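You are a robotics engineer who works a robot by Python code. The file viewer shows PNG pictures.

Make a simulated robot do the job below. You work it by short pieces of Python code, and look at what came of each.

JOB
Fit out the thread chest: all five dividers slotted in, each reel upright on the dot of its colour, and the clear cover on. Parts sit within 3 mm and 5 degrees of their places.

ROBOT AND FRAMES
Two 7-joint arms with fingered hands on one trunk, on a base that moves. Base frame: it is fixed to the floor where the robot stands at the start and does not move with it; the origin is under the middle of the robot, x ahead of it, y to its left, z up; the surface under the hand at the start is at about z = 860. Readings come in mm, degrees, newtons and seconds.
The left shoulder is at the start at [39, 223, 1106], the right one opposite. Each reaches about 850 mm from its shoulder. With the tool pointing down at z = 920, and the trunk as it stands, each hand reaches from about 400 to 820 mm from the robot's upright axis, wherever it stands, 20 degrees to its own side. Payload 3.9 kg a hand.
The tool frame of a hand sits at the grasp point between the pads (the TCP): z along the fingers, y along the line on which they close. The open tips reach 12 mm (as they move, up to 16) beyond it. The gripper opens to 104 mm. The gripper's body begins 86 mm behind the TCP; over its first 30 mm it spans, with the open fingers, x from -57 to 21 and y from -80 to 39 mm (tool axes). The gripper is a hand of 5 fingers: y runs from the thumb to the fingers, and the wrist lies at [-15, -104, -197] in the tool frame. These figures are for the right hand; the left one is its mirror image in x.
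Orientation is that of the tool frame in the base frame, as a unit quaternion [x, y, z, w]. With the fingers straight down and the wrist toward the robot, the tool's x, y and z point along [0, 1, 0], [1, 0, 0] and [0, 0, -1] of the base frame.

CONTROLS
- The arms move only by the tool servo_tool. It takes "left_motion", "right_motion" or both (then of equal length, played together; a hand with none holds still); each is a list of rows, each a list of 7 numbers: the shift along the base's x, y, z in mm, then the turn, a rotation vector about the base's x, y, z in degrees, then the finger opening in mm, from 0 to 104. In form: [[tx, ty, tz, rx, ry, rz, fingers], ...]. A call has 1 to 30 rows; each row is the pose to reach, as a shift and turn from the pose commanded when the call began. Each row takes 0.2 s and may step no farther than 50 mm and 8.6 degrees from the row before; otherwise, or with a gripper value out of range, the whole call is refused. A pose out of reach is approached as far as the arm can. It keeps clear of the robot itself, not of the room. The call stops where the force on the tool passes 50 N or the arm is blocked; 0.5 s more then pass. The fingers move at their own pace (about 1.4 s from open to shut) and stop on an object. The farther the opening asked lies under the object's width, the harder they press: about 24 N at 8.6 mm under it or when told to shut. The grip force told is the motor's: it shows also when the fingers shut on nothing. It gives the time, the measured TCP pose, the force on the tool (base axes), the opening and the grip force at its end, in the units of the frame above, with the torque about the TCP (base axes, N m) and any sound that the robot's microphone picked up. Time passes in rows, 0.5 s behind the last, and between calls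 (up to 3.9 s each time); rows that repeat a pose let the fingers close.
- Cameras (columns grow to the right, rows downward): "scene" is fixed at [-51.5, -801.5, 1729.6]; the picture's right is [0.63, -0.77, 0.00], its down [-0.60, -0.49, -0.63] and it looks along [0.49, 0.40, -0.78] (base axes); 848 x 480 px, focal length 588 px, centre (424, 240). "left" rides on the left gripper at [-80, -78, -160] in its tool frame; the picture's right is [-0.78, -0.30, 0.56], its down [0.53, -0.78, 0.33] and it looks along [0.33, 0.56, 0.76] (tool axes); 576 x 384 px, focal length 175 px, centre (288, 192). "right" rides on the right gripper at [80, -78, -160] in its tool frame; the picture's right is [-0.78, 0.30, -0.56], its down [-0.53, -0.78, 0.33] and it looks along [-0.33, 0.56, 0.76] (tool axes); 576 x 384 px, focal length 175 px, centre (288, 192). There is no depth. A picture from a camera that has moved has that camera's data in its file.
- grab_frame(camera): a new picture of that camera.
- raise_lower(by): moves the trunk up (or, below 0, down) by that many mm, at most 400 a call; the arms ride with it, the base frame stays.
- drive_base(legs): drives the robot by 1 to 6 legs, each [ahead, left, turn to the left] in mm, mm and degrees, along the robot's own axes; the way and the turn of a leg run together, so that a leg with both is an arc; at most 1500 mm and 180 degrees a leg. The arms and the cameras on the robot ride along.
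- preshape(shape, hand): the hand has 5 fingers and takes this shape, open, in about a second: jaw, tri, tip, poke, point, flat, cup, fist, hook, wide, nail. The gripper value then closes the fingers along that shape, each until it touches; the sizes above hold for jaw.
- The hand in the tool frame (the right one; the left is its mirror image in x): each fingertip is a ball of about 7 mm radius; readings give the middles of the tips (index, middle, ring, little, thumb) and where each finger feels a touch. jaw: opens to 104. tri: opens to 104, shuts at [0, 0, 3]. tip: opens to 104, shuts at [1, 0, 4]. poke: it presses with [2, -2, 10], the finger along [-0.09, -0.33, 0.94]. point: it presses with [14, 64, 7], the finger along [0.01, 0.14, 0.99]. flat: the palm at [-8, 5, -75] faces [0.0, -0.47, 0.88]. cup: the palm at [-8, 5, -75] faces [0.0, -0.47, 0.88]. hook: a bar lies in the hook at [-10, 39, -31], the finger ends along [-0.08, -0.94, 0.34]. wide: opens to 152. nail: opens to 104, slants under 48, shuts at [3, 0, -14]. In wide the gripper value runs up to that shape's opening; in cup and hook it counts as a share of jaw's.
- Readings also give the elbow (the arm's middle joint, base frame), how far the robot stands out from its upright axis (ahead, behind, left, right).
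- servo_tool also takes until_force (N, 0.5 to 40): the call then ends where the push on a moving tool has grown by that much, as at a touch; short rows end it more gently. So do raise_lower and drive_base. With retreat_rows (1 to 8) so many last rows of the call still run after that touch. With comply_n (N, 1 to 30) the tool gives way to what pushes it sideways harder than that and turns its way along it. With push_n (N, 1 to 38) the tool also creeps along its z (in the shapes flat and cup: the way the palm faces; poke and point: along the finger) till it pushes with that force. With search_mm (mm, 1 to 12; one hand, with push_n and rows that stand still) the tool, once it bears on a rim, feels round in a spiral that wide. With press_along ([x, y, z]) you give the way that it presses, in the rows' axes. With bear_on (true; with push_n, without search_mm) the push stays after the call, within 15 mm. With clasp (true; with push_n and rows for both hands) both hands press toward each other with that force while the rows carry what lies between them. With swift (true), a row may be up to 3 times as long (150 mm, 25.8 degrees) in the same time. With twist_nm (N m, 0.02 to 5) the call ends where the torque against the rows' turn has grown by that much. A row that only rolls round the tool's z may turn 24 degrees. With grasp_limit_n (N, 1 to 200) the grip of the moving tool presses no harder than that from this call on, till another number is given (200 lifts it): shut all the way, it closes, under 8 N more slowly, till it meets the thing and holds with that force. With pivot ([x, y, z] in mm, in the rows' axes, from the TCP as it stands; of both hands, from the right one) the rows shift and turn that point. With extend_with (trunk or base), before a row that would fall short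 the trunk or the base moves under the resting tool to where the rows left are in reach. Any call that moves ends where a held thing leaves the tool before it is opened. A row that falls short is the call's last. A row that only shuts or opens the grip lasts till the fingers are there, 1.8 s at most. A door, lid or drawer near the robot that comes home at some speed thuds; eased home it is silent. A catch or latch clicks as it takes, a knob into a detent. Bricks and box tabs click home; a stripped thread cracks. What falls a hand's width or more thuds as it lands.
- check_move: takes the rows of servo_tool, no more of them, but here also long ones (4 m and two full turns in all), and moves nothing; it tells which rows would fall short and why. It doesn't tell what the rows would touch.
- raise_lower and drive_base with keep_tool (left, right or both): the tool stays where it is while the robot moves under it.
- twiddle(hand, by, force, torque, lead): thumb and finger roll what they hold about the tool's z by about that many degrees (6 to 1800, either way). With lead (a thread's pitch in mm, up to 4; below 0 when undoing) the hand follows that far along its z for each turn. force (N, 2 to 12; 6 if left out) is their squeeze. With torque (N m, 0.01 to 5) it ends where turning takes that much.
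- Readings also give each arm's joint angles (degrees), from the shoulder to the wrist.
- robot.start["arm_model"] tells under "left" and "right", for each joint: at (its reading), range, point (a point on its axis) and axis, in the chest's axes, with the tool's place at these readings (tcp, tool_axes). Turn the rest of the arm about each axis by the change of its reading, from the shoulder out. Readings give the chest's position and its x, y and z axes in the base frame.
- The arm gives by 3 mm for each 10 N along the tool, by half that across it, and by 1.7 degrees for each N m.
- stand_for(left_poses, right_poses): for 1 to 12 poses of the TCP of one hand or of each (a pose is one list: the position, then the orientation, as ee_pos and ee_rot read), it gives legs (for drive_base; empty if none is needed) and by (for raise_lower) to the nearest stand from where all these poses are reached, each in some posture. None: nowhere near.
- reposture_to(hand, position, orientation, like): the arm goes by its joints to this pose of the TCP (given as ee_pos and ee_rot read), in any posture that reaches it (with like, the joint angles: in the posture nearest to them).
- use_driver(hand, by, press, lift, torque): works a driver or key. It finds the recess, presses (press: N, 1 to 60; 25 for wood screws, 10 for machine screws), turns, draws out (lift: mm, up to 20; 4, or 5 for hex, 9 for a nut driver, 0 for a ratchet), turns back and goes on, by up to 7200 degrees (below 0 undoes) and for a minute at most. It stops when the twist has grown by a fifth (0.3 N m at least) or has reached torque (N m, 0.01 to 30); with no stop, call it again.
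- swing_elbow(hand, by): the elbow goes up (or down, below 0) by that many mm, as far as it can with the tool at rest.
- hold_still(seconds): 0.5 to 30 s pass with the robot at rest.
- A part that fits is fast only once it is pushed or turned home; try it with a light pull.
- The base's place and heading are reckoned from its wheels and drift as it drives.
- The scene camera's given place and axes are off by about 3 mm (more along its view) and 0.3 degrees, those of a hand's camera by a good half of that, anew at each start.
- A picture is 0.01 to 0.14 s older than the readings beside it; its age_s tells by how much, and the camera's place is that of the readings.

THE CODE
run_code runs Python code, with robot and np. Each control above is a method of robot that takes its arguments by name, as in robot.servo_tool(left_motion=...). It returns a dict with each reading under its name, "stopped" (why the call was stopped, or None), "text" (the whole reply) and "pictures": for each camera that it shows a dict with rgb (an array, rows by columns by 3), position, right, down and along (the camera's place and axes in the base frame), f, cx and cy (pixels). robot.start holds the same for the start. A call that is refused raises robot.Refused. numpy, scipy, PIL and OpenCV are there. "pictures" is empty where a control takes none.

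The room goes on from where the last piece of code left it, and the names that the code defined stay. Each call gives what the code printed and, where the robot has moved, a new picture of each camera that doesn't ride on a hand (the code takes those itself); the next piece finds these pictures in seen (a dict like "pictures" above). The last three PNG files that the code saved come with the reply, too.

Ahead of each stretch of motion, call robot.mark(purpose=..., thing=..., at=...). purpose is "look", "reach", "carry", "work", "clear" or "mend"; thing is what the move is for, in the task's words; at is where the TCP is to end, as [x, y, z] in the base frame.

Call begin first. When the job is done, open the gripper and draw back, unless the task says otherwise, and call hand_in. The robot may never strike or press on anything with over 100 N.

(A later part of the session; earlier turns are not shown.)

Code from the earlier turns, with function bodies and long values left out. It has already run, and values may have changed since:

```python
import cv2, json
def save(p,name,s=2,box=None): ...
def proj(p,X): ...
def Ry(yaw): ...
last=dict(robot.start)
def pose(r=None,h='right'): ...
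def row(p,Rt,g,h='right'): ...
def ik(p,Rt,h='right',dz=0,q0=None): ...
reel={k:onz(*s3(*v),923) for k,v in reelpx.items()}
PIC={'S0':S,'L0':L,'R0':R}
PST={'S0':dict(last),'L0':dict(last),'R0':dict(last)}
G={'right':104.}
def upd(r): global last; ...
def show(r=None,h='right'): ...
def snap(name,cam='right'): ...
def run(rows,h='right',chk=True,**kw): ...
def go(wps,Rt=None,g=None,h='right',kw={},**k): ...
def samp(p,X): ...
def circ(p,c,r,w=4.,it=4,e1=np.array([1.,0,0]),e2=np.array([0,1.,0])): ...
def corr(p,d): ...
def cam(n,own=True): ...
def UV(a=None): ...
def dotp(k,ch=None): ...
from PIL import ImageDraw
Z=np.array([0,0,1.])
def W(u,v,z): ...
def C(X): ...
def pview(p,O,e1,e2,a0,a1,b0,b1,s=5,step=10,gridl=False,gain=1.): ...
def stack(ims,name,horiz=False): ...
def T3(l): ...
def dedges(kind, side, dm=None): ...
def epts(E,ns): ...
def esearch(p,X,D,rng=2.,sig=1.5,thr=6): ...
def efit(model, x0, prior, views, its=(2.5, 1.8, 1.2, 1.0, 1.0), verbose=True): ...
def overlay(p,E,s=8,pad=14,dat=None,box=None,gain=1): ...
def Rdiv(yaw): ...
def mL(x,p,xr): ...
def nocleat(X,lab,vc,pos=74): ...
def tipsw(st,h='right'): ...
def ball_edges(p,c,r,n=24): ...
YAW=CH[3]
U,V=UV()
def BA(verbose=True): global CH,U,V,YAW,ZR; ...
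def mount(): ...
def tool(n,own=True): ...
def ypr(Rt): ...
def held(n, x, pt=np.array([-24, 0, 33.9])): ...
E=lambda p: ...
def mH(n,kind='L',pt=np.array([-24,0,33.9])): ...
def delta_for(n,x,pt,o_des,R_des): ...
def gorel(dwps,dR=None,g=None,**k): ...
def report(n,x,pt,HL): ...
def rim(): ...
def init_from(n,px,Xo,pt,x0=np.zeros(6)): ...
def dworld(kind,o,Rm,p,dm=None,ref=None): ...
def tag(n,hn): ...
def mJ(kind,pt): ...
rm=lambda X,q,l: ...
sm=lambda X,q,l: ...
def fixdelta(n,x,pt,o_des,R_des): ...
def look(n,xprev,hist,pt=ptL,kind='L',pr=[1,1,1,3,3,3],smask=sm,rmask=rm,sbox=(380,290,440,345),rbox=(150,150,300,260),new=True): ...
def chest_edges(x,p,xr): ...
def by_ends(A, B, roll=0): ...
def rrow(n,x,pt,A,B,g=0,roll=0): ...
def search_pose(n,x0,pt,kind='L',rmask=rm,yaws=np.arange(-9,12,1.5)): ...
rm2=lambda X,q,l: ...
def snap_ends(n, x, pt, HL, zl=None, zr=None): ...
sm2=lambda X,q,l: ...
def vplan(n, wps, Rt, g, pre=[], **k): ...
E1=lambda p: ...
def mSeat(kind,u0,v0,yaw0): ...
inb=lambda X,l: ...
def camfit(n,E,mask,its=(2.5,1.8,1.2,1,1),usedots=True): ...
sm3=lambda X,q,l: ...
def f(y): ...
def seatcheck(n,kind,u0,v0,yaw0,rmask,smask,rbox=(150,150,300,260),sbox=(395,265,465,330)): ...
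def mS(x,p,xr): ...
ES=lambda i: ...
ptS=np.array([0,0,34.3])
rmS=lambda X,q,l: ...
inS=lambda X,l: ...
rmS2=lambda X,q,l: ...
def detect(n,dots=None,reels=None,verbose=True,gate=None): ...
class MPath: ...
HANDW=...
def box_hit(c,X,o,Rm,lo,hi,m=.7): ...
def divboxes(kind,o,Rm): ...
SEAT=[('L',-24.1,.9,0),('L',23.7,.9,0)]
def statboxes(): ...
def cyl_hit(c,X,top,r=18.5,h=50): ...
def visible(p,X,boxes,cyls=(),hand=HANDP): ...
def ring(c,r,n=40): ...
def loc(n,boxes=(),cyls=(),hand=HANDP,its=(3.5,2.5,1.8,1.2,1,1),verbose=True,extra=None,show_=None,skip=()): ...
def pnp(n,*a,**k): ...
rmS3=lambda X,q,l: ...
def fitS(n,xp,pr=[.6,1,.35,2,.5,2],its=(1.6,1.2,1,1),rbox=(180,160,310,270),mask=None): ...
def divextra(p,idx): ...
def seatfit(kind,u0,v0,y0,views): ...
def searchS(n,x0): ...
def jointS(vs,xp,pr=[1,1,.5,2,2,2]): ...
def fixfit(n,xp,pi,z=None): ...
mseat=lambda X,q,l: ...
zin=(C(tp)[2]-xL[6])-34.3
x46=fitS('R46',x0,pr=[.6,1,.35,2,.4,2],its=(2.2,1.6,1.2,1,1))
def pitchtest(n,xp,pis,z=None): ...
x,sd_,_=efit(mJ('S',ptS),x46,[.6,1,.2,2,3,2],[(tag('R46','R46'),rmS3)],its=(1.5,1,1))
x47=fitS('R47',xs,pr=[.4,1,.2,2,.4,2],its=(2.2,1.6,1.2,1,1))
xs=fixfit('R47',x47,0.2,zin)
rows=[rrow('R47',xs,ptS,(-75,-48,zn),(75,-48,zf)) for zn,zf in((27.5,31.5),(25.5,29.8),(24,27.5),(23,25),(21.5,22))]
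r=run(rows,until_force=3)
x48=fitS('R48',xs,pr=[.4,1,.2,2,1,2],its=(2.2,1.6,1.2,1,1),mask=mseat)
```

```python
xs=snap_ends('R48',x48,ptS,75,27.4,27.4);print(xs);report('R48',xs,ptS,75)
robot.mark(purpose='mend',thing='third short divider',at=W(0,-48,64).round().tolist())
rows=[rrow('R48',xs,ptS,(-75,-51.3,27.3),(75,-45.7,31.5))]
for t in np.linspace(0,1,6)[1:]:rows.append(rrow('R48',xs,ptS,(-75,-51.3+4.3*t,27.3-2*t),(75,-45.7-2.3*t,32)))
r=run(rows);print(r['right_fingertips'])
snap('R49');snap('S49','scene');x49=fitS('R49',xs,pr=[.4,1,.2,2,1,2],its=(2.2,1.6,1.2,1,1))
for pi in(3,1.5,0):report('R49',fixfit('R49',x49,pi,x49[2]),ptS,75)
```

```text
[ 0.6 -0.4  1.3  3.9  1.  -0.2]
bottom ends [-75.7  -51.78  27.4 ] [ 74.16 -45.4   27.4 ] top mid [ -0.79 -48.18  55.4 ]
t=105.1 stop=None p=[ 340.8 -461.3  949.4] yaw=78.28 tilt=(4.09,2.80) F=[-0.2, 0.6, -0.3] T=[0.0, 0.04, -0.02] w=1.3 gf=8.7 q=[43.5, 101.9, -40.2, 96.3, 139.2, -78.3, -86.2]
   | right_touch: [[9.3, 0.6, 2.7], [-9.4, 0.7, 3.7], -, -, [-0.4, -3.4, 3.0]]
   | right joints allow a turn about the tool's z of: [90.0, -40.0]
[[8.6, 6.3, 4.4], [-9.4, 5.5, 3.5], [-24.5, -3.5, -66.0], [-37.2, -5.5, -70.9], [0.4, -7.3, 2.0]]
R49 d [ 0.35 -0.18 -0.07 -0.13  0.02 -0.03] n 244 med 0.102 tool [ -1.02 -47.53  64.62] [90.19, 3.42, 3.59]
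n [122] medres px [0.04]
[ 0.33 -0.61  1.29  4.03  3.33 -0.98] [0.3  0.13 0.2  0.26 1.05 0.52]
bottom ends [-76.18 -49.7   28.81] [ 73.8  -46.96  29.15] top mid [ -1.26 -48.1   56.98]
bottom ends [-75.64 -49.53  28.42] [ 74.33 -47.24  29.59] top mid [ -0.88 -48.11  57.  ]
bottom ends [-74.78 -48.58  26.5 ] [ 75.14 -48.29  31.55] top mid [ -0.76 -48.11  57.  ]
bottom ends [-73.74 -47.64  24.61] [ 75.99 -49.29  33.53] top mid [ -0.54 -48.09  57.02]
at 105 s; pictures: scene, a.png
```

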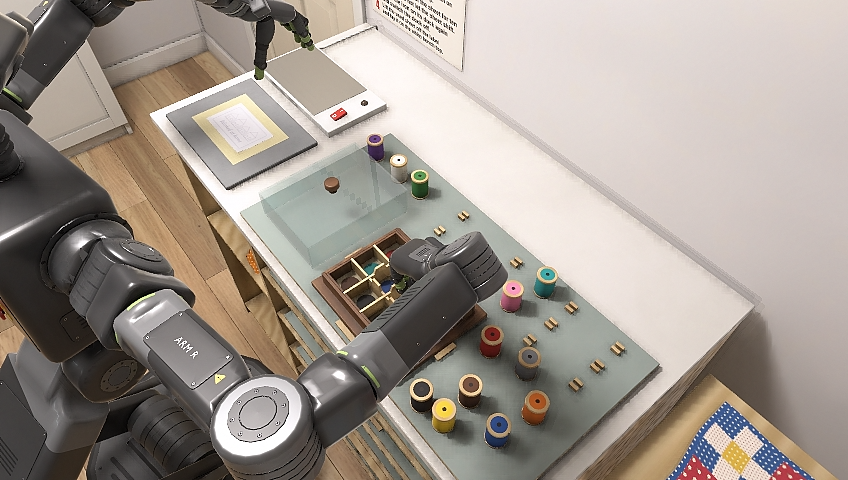

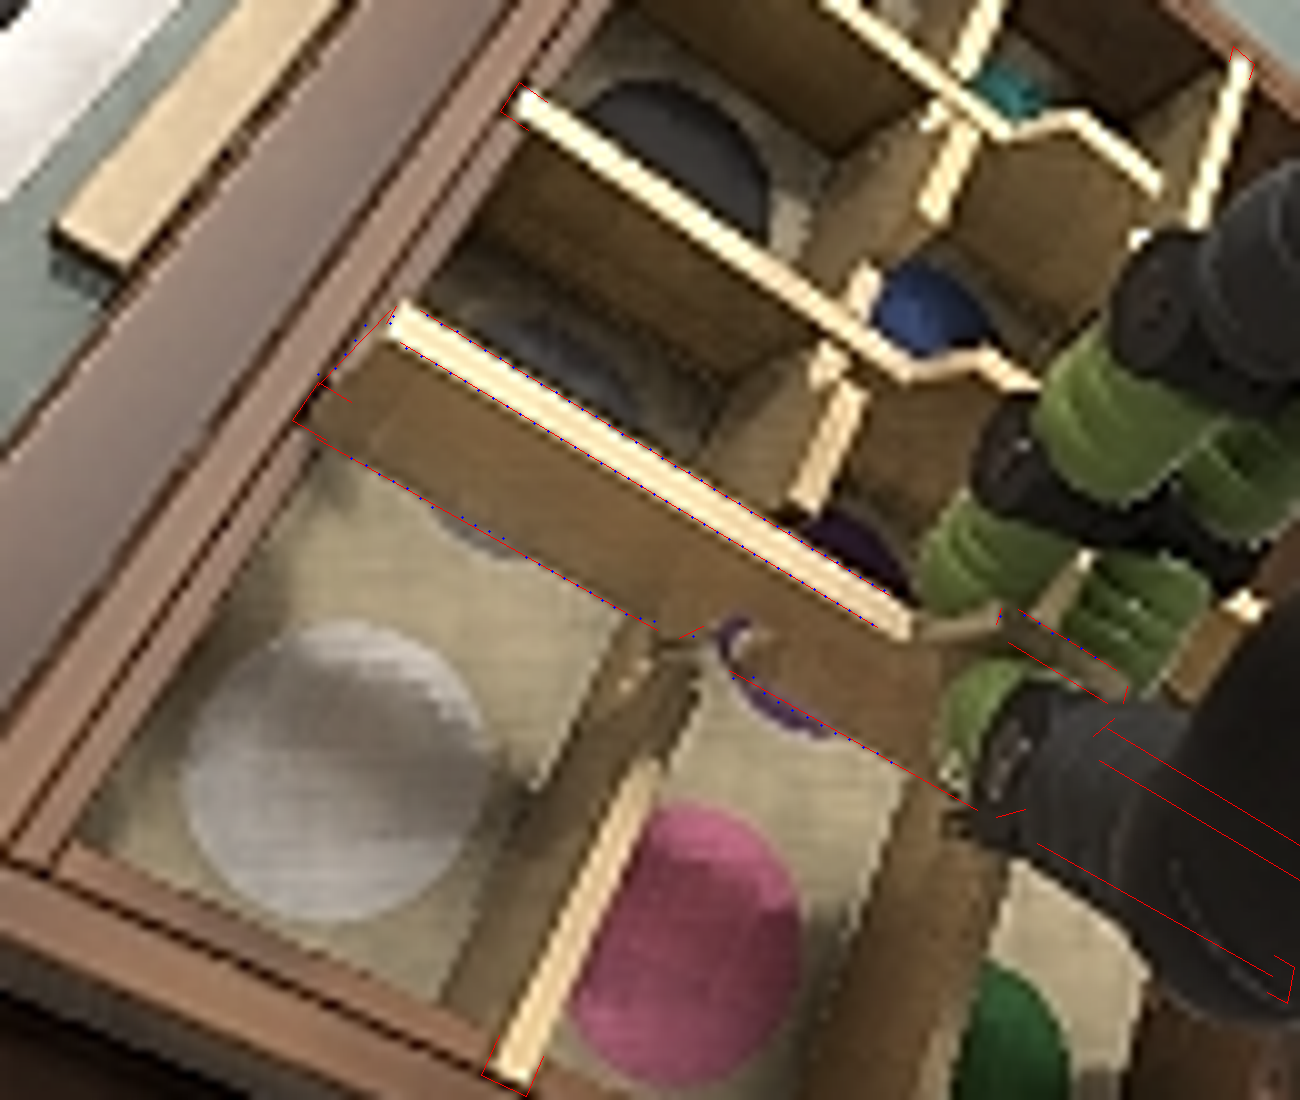

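```python
xs=fixfit('R49',x49,1.0,x49[2]);print(xs);report('R49',xs,ptS,75)
robot.mark(purpose='work',thing='third short divider',at=W(0,-47,36).round().tolist())
rows=[rrow('R49',xs,ptS,(-75.1,-48,zn),(74.8,-48,zf)) for zn,zf in((24.5,30.5),(23.3,28),(22.3,25),(21.3,22))]
r=run(rows,until_force=3);print(r['right_fingertips'])
snap('R50');snap('S50','scene');x50=fitS('R50',xs,pr=[.4,1,.2,2,1,2],its=(2.2,1.6,1.2,1,1),mask=mseat)
for pi in(2.5,1,-.5,-2,-3.5):report('R50',fixfit('R50',x50,pi,xs[2]),ptS,75)
```

```text
[ 0.1 -0.6  1.3  4.3  1.   0.1]
bottom ends [-74.52 -48.26  25.86] [ 75.35 -48.57  32.2 ] top mid [ -0.77 -48.09  57.  ]
t=106.3 stop=None p=[ 340.7 -462.3  941.4] yaw=77.87 tilt=(2.13,3.80) F=[0.7, 0.4, 0.1] T=[0.05, -0.02, 0.01] w=1.3 gf=8.1 q=[42.8, 100.3, -40.1, 94.8, 138.8, -79.6, -85.3]
   | right_touch: [[8.6, 0.4, 2.8], [-9.2, 0.8, 3.4], -, -, [-0.2, -3.4, 3.5]]
   | right joints allow a turn about the tool's z of: [90.0, -40.0]
[[8.6, 6.3, 4.4], [-9.4, 5.5, 3.5], [-24.5, -3.5, -66.0], [-37.2, -5.5, -70.9], [0.4, -7.3, 2.0]]
R50 d [-0.92 -0.57  0.62 -0.17  0.03 -0.14] n 216 med 0.103 tool [ -0.84 -48.21  56.93] [89.79, 1.44, 4.12]
n [102] medres px [0.01]
[ 0.27 -0.56  1.26  3.61  1.71 -0.51] [0.35 0.14 0.2  0.31 1.31 0.65]
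bottom ends [-76.24 -48.71  21.68] [ 73.75 -48.01  20.98] top mid [ -1.11 -48.62  49.33]
bottom ends [-76.63 -49.18  22.66] [ 73.34 -47.59  19.94] top mid [ -1.13 -48.66  49.29]
bottom ends [-75.83 -48.27  20.73] [ 74.17 -48.6   21.86] top mid [ -1.04 -48.61  49.3 ]
bottom ends [-73.74 -47.35  18.86] [ 76.16 -49.65  23.84] top mid [  0.28 -48.6   49.33]
bottom ends [-72.9  -46.43  16.97] [ 76.78 -50.79  25.8 ] top mid [  0.29 -48.62  49.34]
bottom ends [-73.46 -45.49  15.07] [ 75.87 -51.89  27.75] top mid [ -1.16 -48.61  49.31]
at 106 s; pictures: scene, a.png
```

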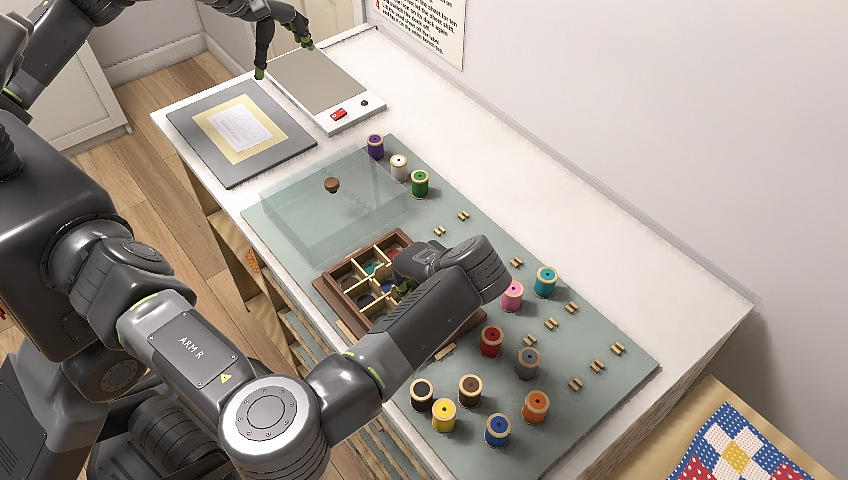

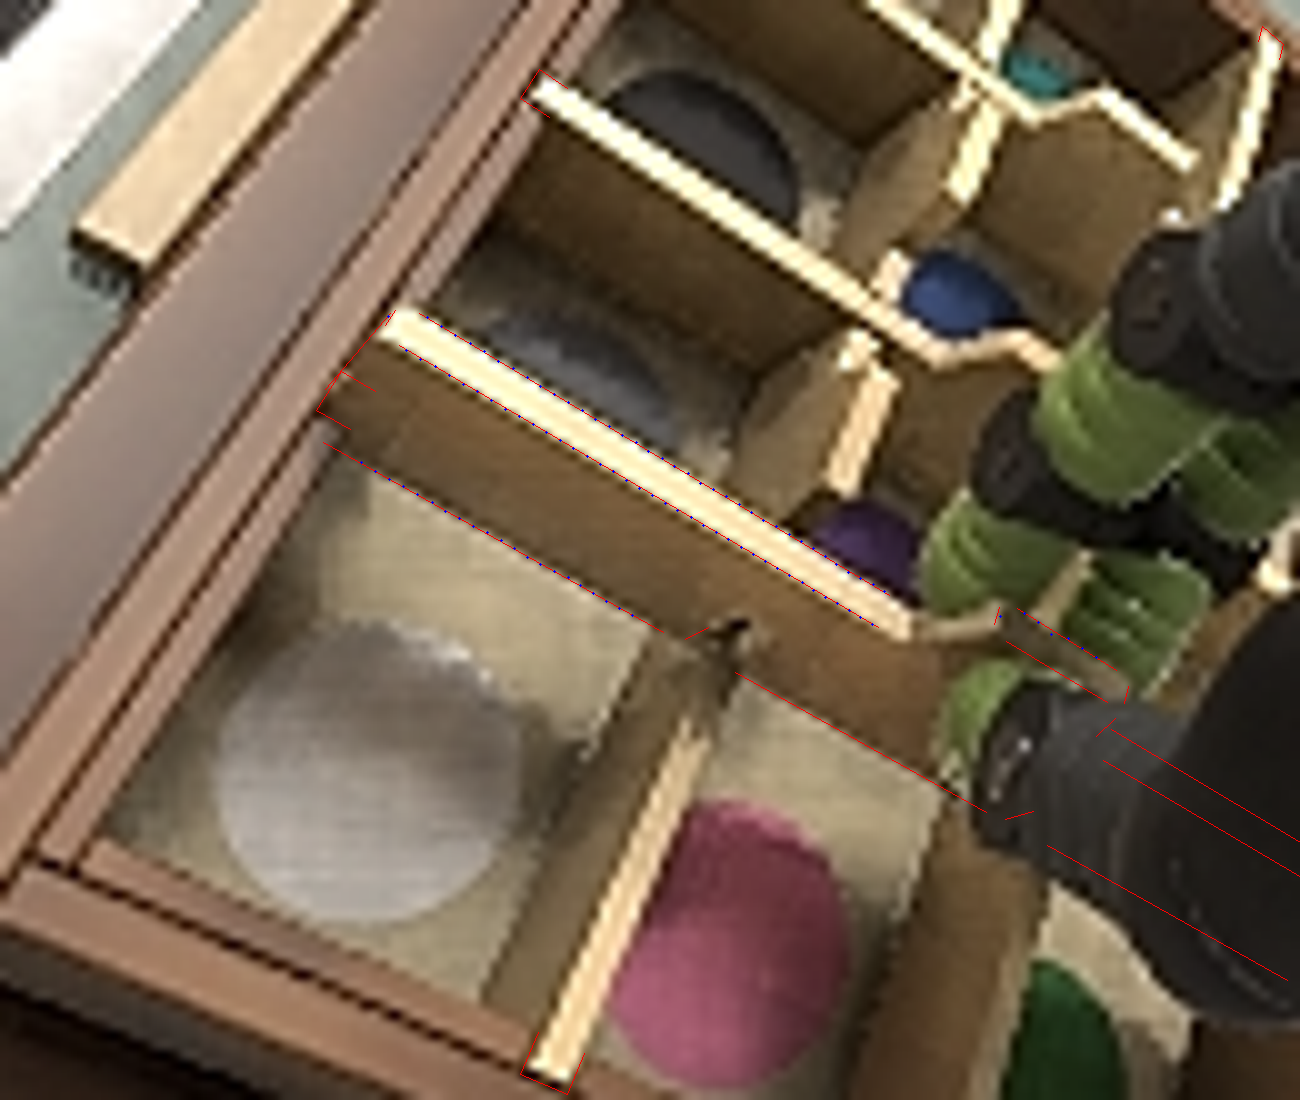

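```python
d=.8*U+.4*V
rows=[[*(d-z*Z),0,0,0,0] for z in(1.5,4,6,7.5,9,11,14,17,20,22,23.5)]
r=run(rows,until_force=3.5);print(r['right_fingertips'])
snap('R51');snap('S51','scene');x51=fitS('R51',x50,pr=[.4,1,.2,2,1,2],its=(2.2,1.6,1.2,1,1),mask=mseat)
```

```text
t=108.8 stop=None p=[ 342.4 -461.2  920.2] yaw=77.88 tilt=(2.25,3.79) F=[1.1, -0.8, 2.6] T=[0.0, 0.0, 0.02] w=1.3 gf=7.8 q=[41.8, 99.8, -42.7, 95.1, 138.6, -76.6, -87.4]
   | right_touch: [[8.7, 1.0, 3.0], [-9.2, 0.5, 3.1], -, -, [-0.2, -2.7, 3.2]]
   | right joints allow a turn about the tool's z of: [90.0, -50.0]
[[8.6, 6.3, 4.4], [-9.4, 5.5, 3.5], [-24.5, -3.5, -66.0], [-37.2, -5.5, -70.9], [0.4, -7.3, 2.0]]
R51 d [ 1.09  1.06 -0.37  0.02 -0.02  0.11] n 167 med 0.101 tool [  0.43 -46.72  34.97] [89.72, 1.4, 4.2]
n [102] medres px [0.1]
[ 0.16 -0.51  1.2   4.92  2.7  -0.96] [0.23 0.14 0.21 0.4  1.74 0.88]
bottom ends [-75.45 -48.44   1.13] [ 74.51 -46.71  -2.25] top mid [  0.16 -47.22  27.43]
at 109 s; pictures: scene, a.png
```

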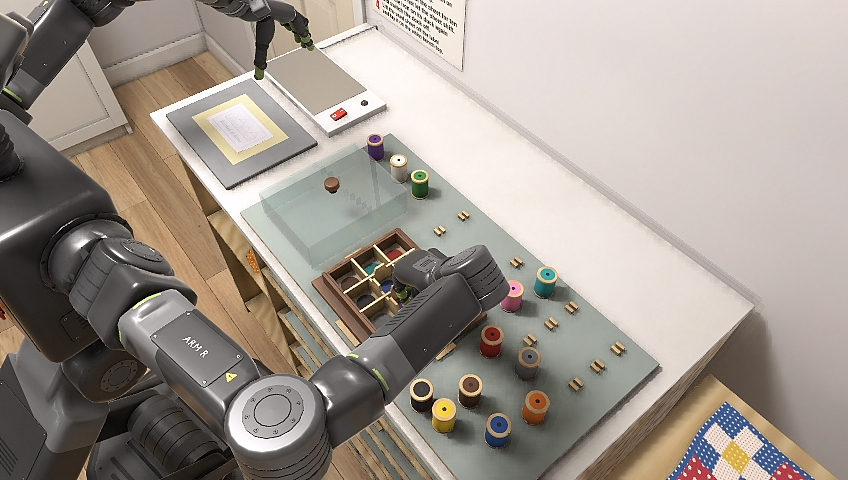

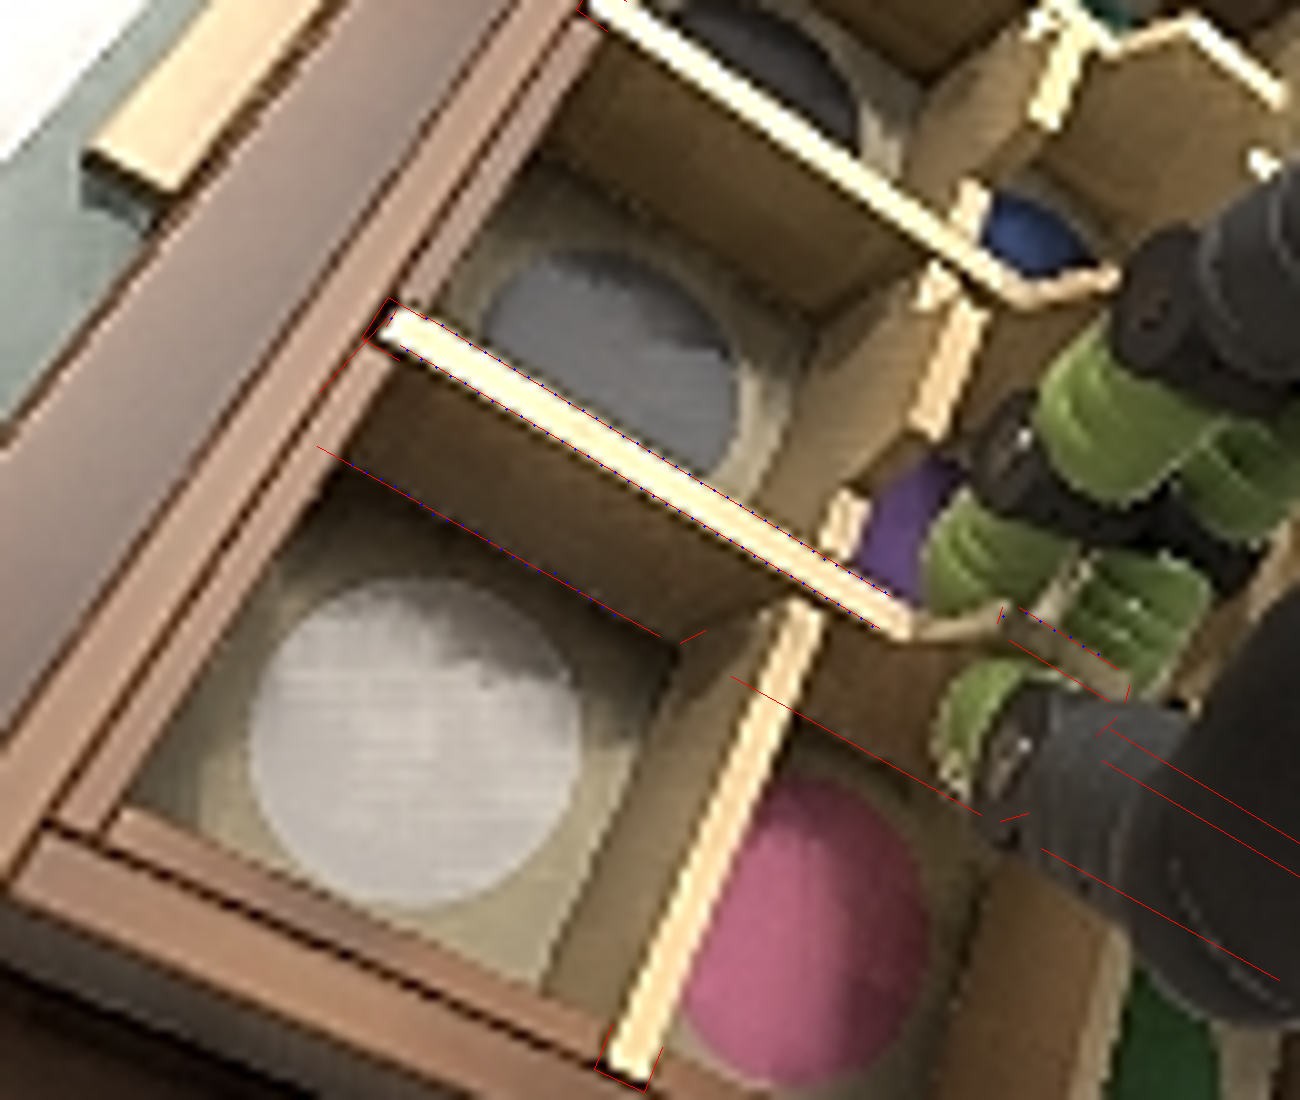

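```python
p=cam('R45');c=reel['grey'];dv=c-np.array(p['position']);dv[2]=0;dv/=np.linalg.norm(dv);e1=np.cross(dv,Z)
print('flange',circ(p,c-[0,0,.5],17.4,2.5),circ(cam('R44'),reel['red']-[0,0,.5],17.4,2.5))
im1=pview(p,c-dv*17,e1,Z,-24,24,-58,12,11,step=4,gridl=True)
p=cam('R2');c=reel['green'];dv=c-np.array(p['position']);dv[2]=0;dv/=np.linalg.norm(dv);e1=np.cross(dv,Z)
im2=pview(p,c-dv*17,e1,Z,-24,24,-58,12,11,step=4,gridl=True)
stack([im1,im2],'a.png',True)
order=['red','orange','yellow','green','teal','blue','purple','pink','brown','black','grey','white']
cov=np.array([[143.5,324],[141,155],[-78,325]])
def clearance(k,yaw,others,op=52):
    c=C(reel[k])[:2];e=np.array([np.cos(np.radians(yaw)),np.sin(np.radians(yaw))]);m=1e9
    for s in(-1,1):
        for h in np.linspace(0,24,7):
            q=c+s*e*(op/2+7.5+h*.5);z=30+h
            if z<46:
                for o in others:m=min(m,np.linalg.norm(q-C(reel[o])[:2])-17.6-8.5)
            dx=max(-80-q[0],q[0]-144,0);dy=max(153-q[1],q[1]-327,0);m=min(m,np.hypot(dx,dy)-9)
    return m
for i,k in enumerate(order):
    print(k,[(y,round(clearance(k,y,order[i+1:]))) for y in(15,30,45,55,65,75)],[round(ik(W(*C(reel[k])[:2],34),Ry(YAW+y),q0=last['right_joint angles'])[2]) for y in(30,45,65)])
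```

```text
flange None None
red [(15, 28), (30, 27), (45, 30), (55, 25), (65, 18), (75, 12)] [44, 40, 33]
orange [(15, 9), (30, 12), (45, 7), (55, 6), (65, 7), (75, 11)] [39, 32, 14]
yellow [(15, -8), (30, 0), (45, 10), (55, 4), (65, -2), (75, -9)] [23, 28, 31]
green [(15, -7), (30, -2), (45, 8), (55, 14), (65, 7), (75, 1)] [46, 44, 40]
teal [(15, 11), (30, 21), (45, 31), (55, 37), (65, 42), (75, 48)] [40, 34, 6]
blue [(15, 39), (30, 30), (45, 20), (55, 14), (65, 9), (75, 6)] [35, 35, 23]
purple [(15, -9), (30, -8), (45, 0), (55, 6), (65, 13), (75, 17)] [45, 45, 44]
pink [(15, 74), (30, 66), (45, 61), (55, 60), (65, 61), (75, 63)] [51, 41, 27]
brown [(15, 29), (30, 39), (45, 48), (55, 54), (65, 50), (75, 44)] [32, 36, 31]
black [(15, 117), (30, 125), (45, 135), (55, 142), (65, 148), (75, 146)] [20, 24, 30]
grey [(15, 366), (30, 355), (45, 345), (55, 340), (65, 336), (75, 333)] [41, 38, 22]
white [(15, -9), (30, -8), (45, 0), (55, 6), (65, 13), (75, 20)] [46, 44, 42]
at 109 s; pictures: a.png
```

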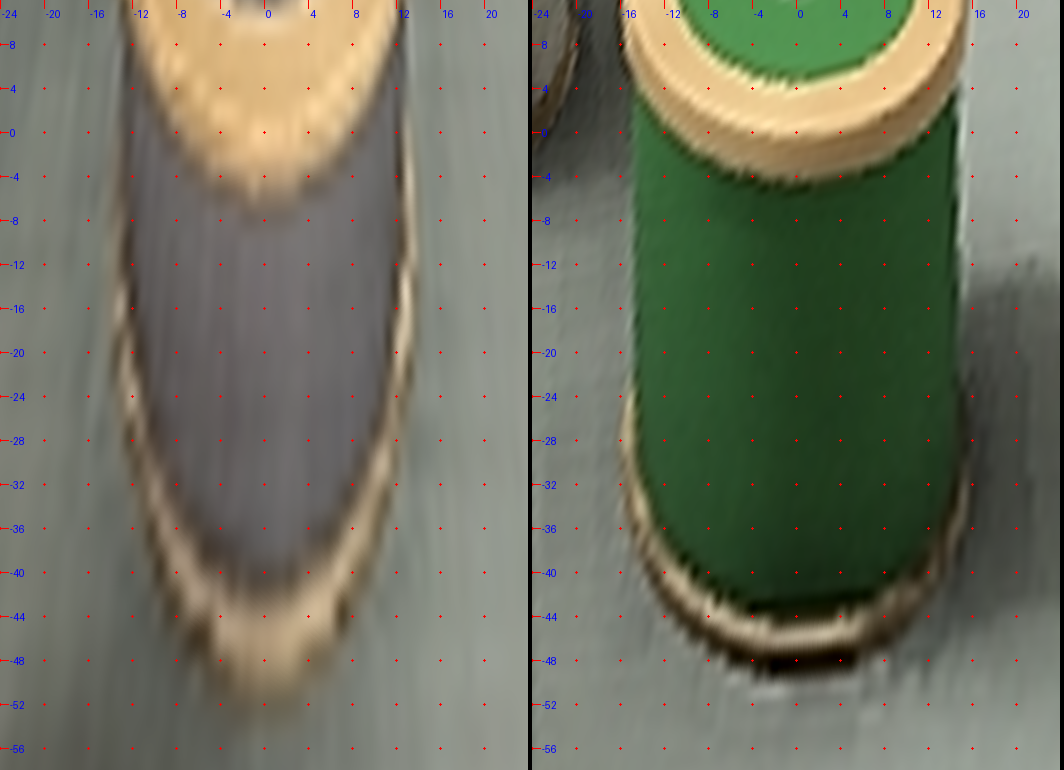

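```python
robot.mark(purpose='clear',thing='third short divider',at=W(0,-47,60).round().tolist())
run([[0,0,0,0,0,0,8],[*(Z),0,0,0,14],[*(9*Z),0,0,0,14],[*(25*Z),0,0,0,14]]);snap('R52');snap('S52','scene')
SEAT.append(('S',0,-48,90));loc('R52',hand=HANDW)
PY=dict(red=45,orange=35,yellow=47,green=55,teal=40,blue=40,purple=63,pink=45,brown=45,black=45,grey=45,white=63)
g=reel['red']-4*Z
robot.mark(purpose='reach',thing='red reel',at=g.round().tolist())
r=run(vplan('R52',[W(8,-62,84),g+[0,0,44]],Ry(YAW+45),60,vmax=44,blend=22))
r=upd(robot.preshape(shape='tip',hand='right'));G['right']=104.;show(r);print(r['right_fingertips'])
snap('R53');snap('S53','scene');save(PIC['R53'],'a.png',2.3)
for a in[('L',-24,0,0),('L',24,0,0),('S',0,48,90),('S',0,0,90),('S',0,-48,90)]:seatfit(*a,[('R52',HANDW),('S53',None)])
save(PIC['S53'],'b.png',7,(320,215,490,380))
```

```text
t=110.6 stop=None p=[ 343.7 -460.8  943.9] yaw=77.88 tilt=(2.25,3.79) F=[0.1, 0.3, 0.3] T=[-0.01, -0.01, -0.02] w=15.3 gf=0.1 q=[43.0, 99.8, -39.6, 94.5, 138.3, -80.0, -84.7]
   | right joints allow a turn about the tool's z of: [90.0, -40.0]
R52 d [ 0.46  0.52  0.26 -0.1  -0.01  0.06] n 212 med 0.1 tool [  1.11 -47.56  58.42] [89.76, 1.43, 4.15]
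t=112.7 stop=None p=[ 375.3 -592.1  963.4] yaw=33.28 tilt=(-0.04,0.41) F=[0.4, 0.8, -0.4] T=[-0.02, 0.0, -0.01] w=58.8 gf=0.0 q=[39.7, 104.2, -38.8, 79.7, 133.7, -66.8, -59.3]
   | right joints allow a turn about the tool's z of: [70.0, -40.0]
t=113.6 stop=None p=[ 375.3 -592.   963.6] yaw=33.38 tilt=(0.01,0.26) F=[-0.1, 0.0, -0.1] T=[-0.01, 0.01, 0.02] w=97.3 gf=0.1 q=[39.8, 104.2, -38.8, 79.8, 133.7, -66.8, -59.3]
[[1.0, 58.4, 2.5], [-8.8, -4.1, -42.2], [-25.3, -7.4, -55.9], [-36.8, -7.9, -62.4], [-0.1, -59.7, 1.9]]
L -24 0 du dv yaw roll dz pitch [ 0.14 -0.18 -0.01 -0.09  0.51 -0.05] [0.25 0.37 0.08 0.32 0.55 0.21] [np.int64(113), np.int64(87)]
L 24 0 du dv yaw roll dz pitch [ 0.09 -0.18  0.03  0.04  0.66 -0.06] [0.39 0.4  0.12 0.41 0.78 0.24] [np.int64(2), np.int64(84)]
S 0 48 du dv yaw roll dz pitch [ 0.09 -0.17  0.02 -0.26  0.11  0.02] [0.27 0.38 0.17 0.53 0.37 0.24] [np.int64(50), np.int64(97)]
S 0 0 du dv yaw roll dz pitch [ 0.07  0.5  -0.02 -0.02  0.4   0.08] [0.33 0.42 0.18 0.43 0.58 0.28] [np.int64(54), np.int64(98)]
S 0 -48 du dv yaw roll dz pitch [ 0.28 -0.03  0.03 -0.02  0.89  0.04] [0.32 0.44 0.15 0.41 0.84 0.28] [np.int64(83), np.int64(98)]
at 114 s; pictures: scene, a.png, b.png
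```

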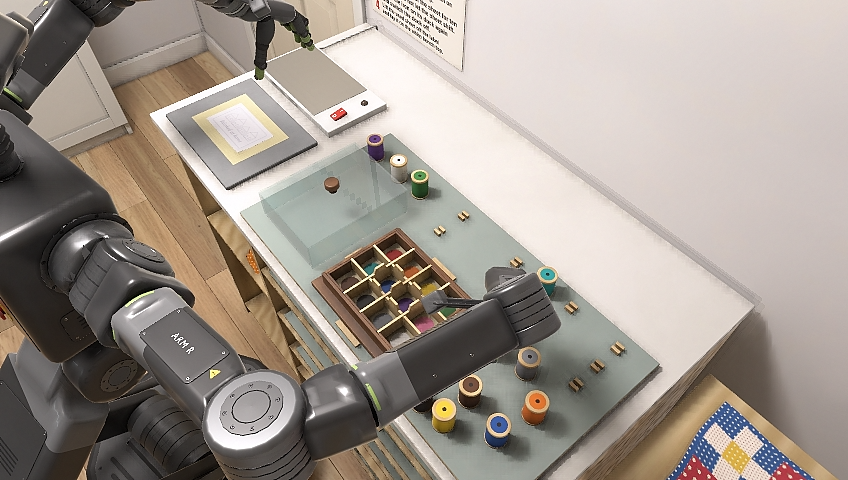

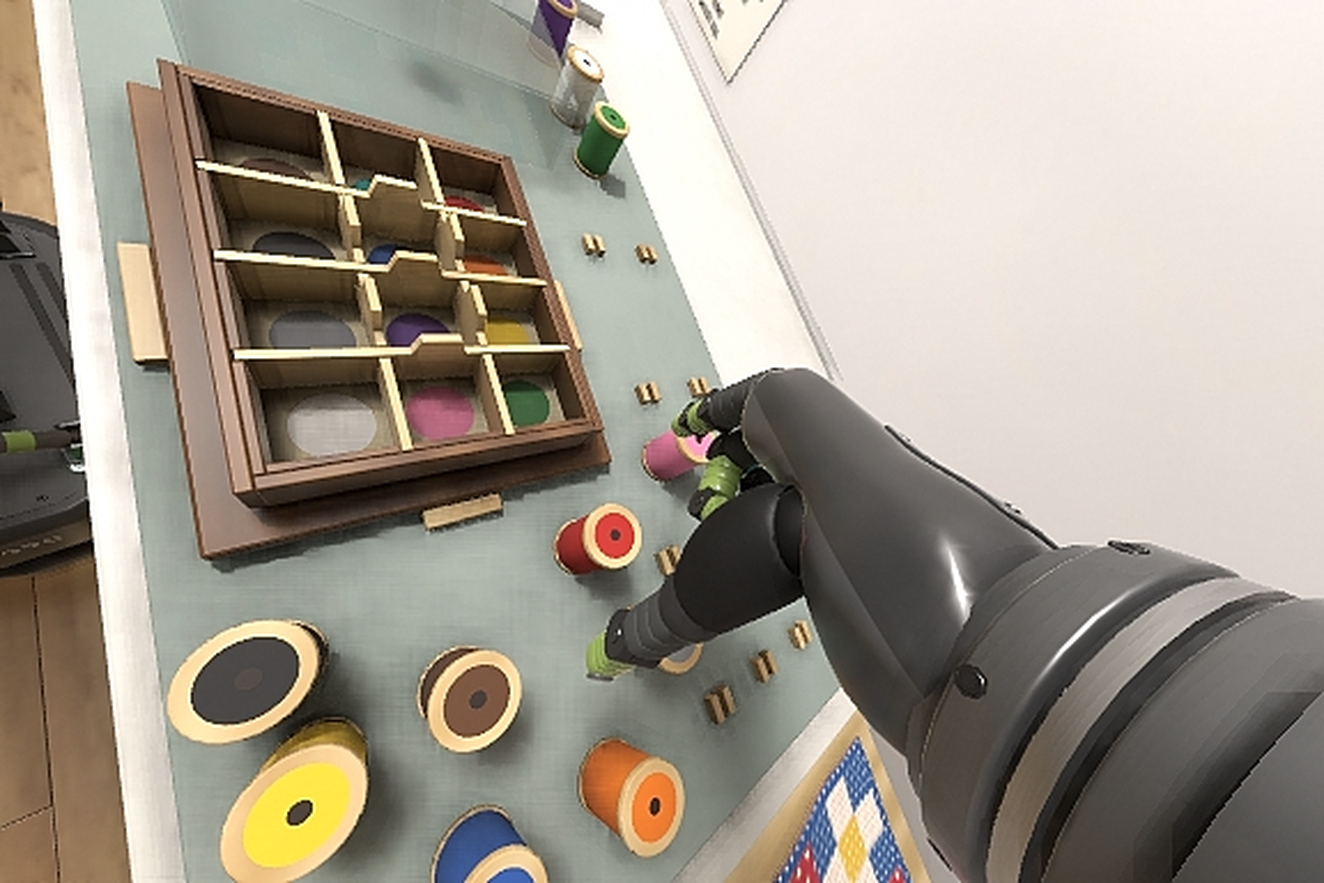

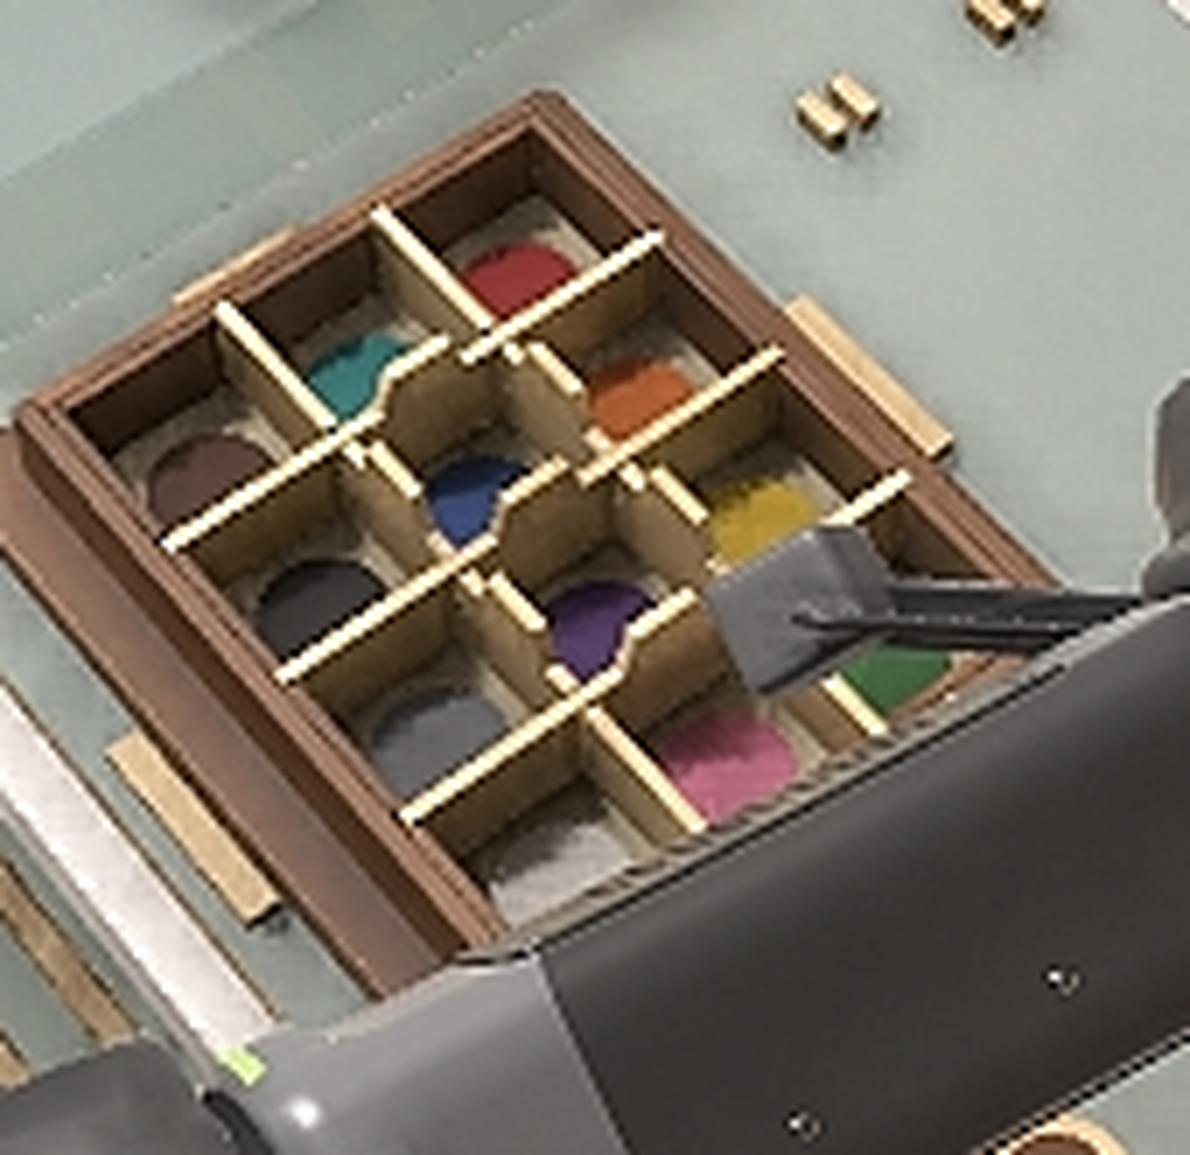

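```python
print(last['text'])
save(PIC['R53'],'a.png',2)
save(PIC['S53'],'b.png',2)
```

```text
clock: 113.6
left_ee_pos: [503.2, -29.6, 1113.0]
left_ee_rot: [0.707, 0.707, 0.0, -0.002]
left_wrist_force: [0.2, 0.3, -0.3]
left_ft_torque: [-0.03, 0.01, -0.01]
left_gripper_width: 103.5
left_grip_force: 0.1
left_shape: jaw
left_fingertips: [[-6.6, 58.1, 2.6], [11.1, 59.0, 3.1], [27.9, 59.4, -0.5], [42.8, 57.5, -18.6], [-0.4, -59.0, 2.5]]
left_joint angles: [114.0, 11.3, -74.4, 89.4, 71.1, -100.9, 73.7]
left_elbow: [346.3, 267.8, 1206.8]
right_ee_pos: [375.3, -592.0, 963.6]
right_ee_rot: [0.474, 0.88, 0.002, -0.001]
right_wrist_force: [-0.1, 0.0, -0.1]
right_ft_torque: [-0.01, 0.01, 0.02]
right_gripper_width: 97.3
right_grip_force: 0.1
right_shape: tip
right_fingertips: [[1.0, 58.4, 2.5], [-8.8, -4.1, -42.2], [-25.3, -7.4, -55.9], [-36.8, -7.9, -62.4], [-0.1, -59.7, 1.9]]
right_joint angles: [39.8, 104.2, -38.8, 79.8, 133.7, -66.8, -59.3]
right_elbow: [16.9, -548.0, 1169.5]
trunk travel left (down, up): [-223.0, 169.0]
robot x, y, heading: [3.6, 0.7, -0.1]
stands out: [579.0, 406.0, 332.0, 723.0]
chest position: [-0.1, -3.4, 1105.8]
chest axes: [[0.9946, 0.0003, -0.1038], [0.0, 1.0, 0.0026], [0.1038, -0.0026, 0.9946]]
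at 114 s; pictures: a.png, b.png
```

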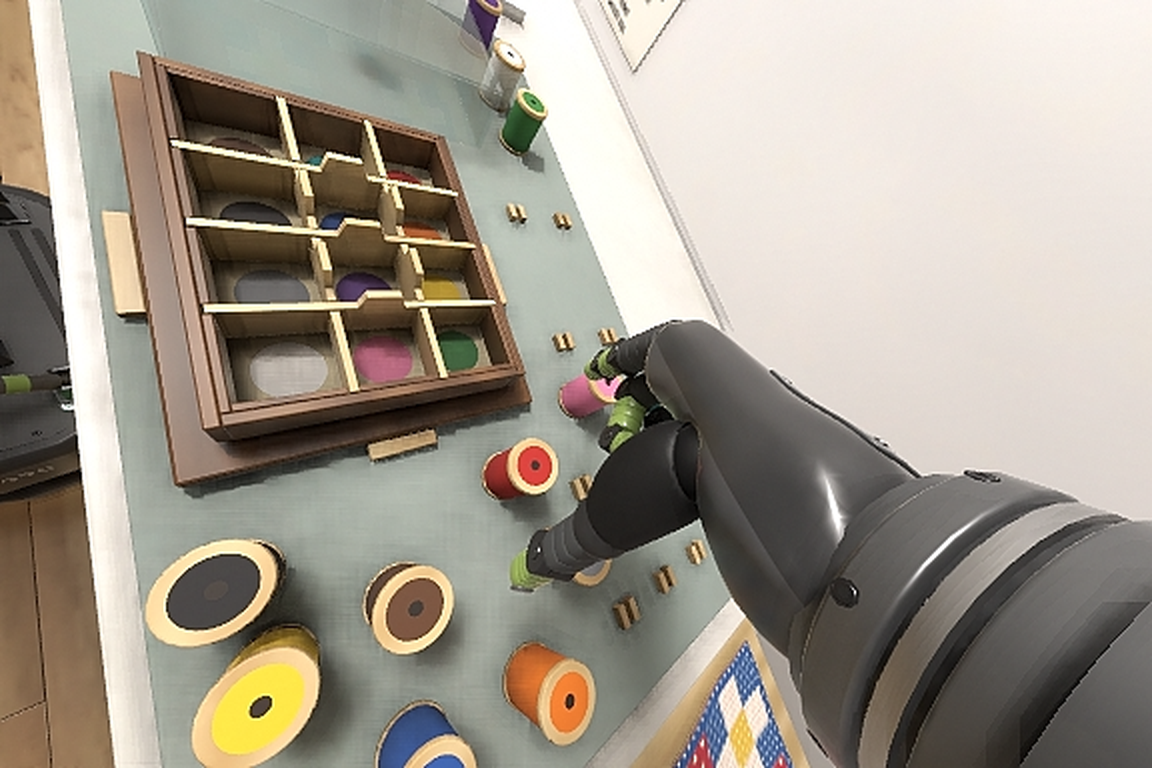

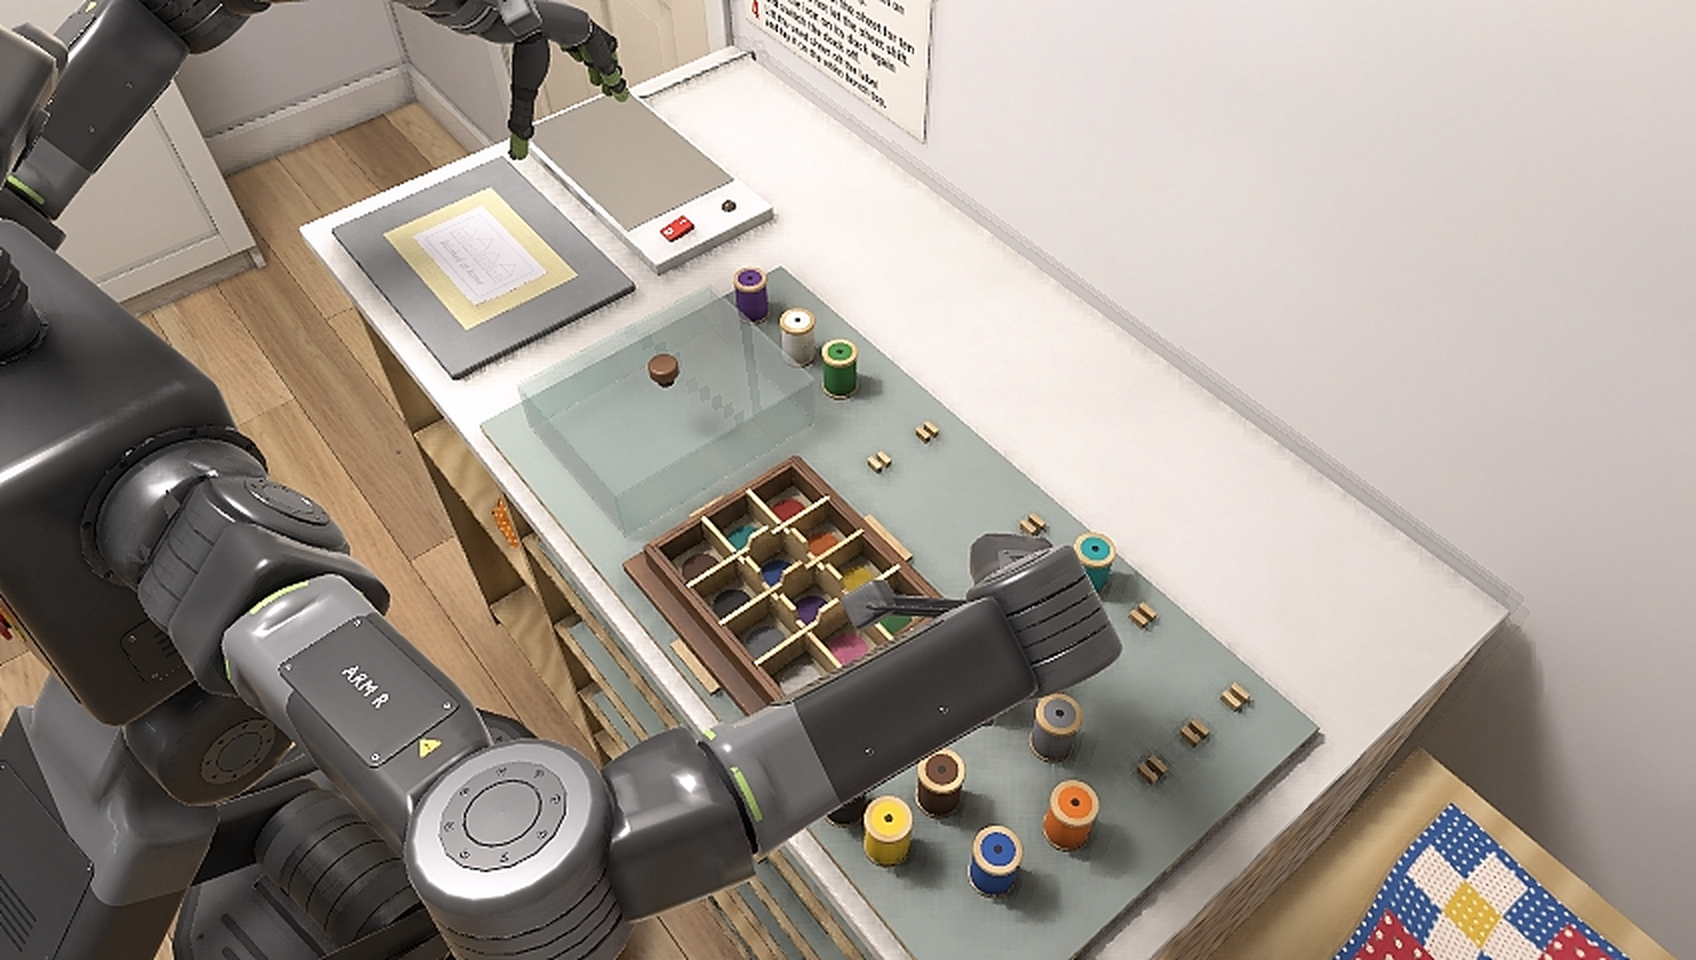

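```python
from matplotlib_free import * if False else None
```

```text
Traceback (most recent call last):
  File "code83", line 2
    from matplotlib_free import * if False else None
                                  ^^
SyntaxError: invalid syntax
at 114 s; pictures: none, as the robot has not moved
```

```python
def hmask(n):
    m=MPath([(330,156),(345,156),(410,205),(470,235),(576,250),(576,384),(395,384),(365,300),(345,265),(322,215),(320,180)])
    p=cam(n);tp,tR=tool(n);ft=np.array(PST[n]['right_fingertips'])
    q=proj(p,tp+tR.apply(ft))
    cv2.line(m.m,tuple(q[4].astype(int)),(330,235),1,40)
    cv2.circle(m.m,tuple(q[4].astype(int)),14,1,-1)
    for i in range(4): cv2.line(m.m,tuple(q[i].astype(int)),(335,185),1,26)
    return m
def divtops(n):
    p=cam(n);out=[]
    for k,u,v,y in SEAT:
        for a,b,l,w in dworld(k,W(u,v,-.5),Rdiv(y),p):
            if l in('tf','tb'):
                L=np.linalg.norm(b-a);m=max(2,int(L/4));t=(np.arange(m)+.5)/m
                P_=a+t[:,None]*(b-a);c=C(P_) if False else np.array([C(x) for x in P_])
                far=(np.abs(np.abs(c[:,0])-24)>4) if k=='S' else ((np.abs(np.abs(c[:,1])-48)>4)&(np.abs(c[:,1])>4))
                if far.any(): out.append((P_[far]+[0,0,.0],np.tile((b-a)/L,(far.sum(),1))))
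    return out
loc('R53',hand=hmask('R53'),show_=(50,0,370,384))
p=cam('R53')
r_=circ(p,reel['red'],12.35,3);print(C(r_[0]),r_[1:],C(reel['red']))
print('reading',C(pose()[0]),ypr(pose()[1]))
m=hmask('R53');im=np.asarray(PIC['R53']['rgb']).copy();im[m.m[:384,:576]>0]=im[m.m[:384,:576]>0]//2+np.array([100,0,0],np.uint8);save(im,'a.png',2)
```

```text
R53 d [ 0.05 -0.46  0.2  -0.07  0.07 -0.12] n 379 med 0.101 tool [  58.69 -168.38   78.25] [45.29, -0.0, 0.38]
[  59.5 -169.3   37.9] (np.float64(12.345752154150755), np.int64(72), np.float64(0.13102376537414262)) [  59.5 -169.3   37.9]
reading [  59.2 -168.1   78.7] [45.33, -0.05, 0.25]
at 114 s; pictures: c.png, a.png
```

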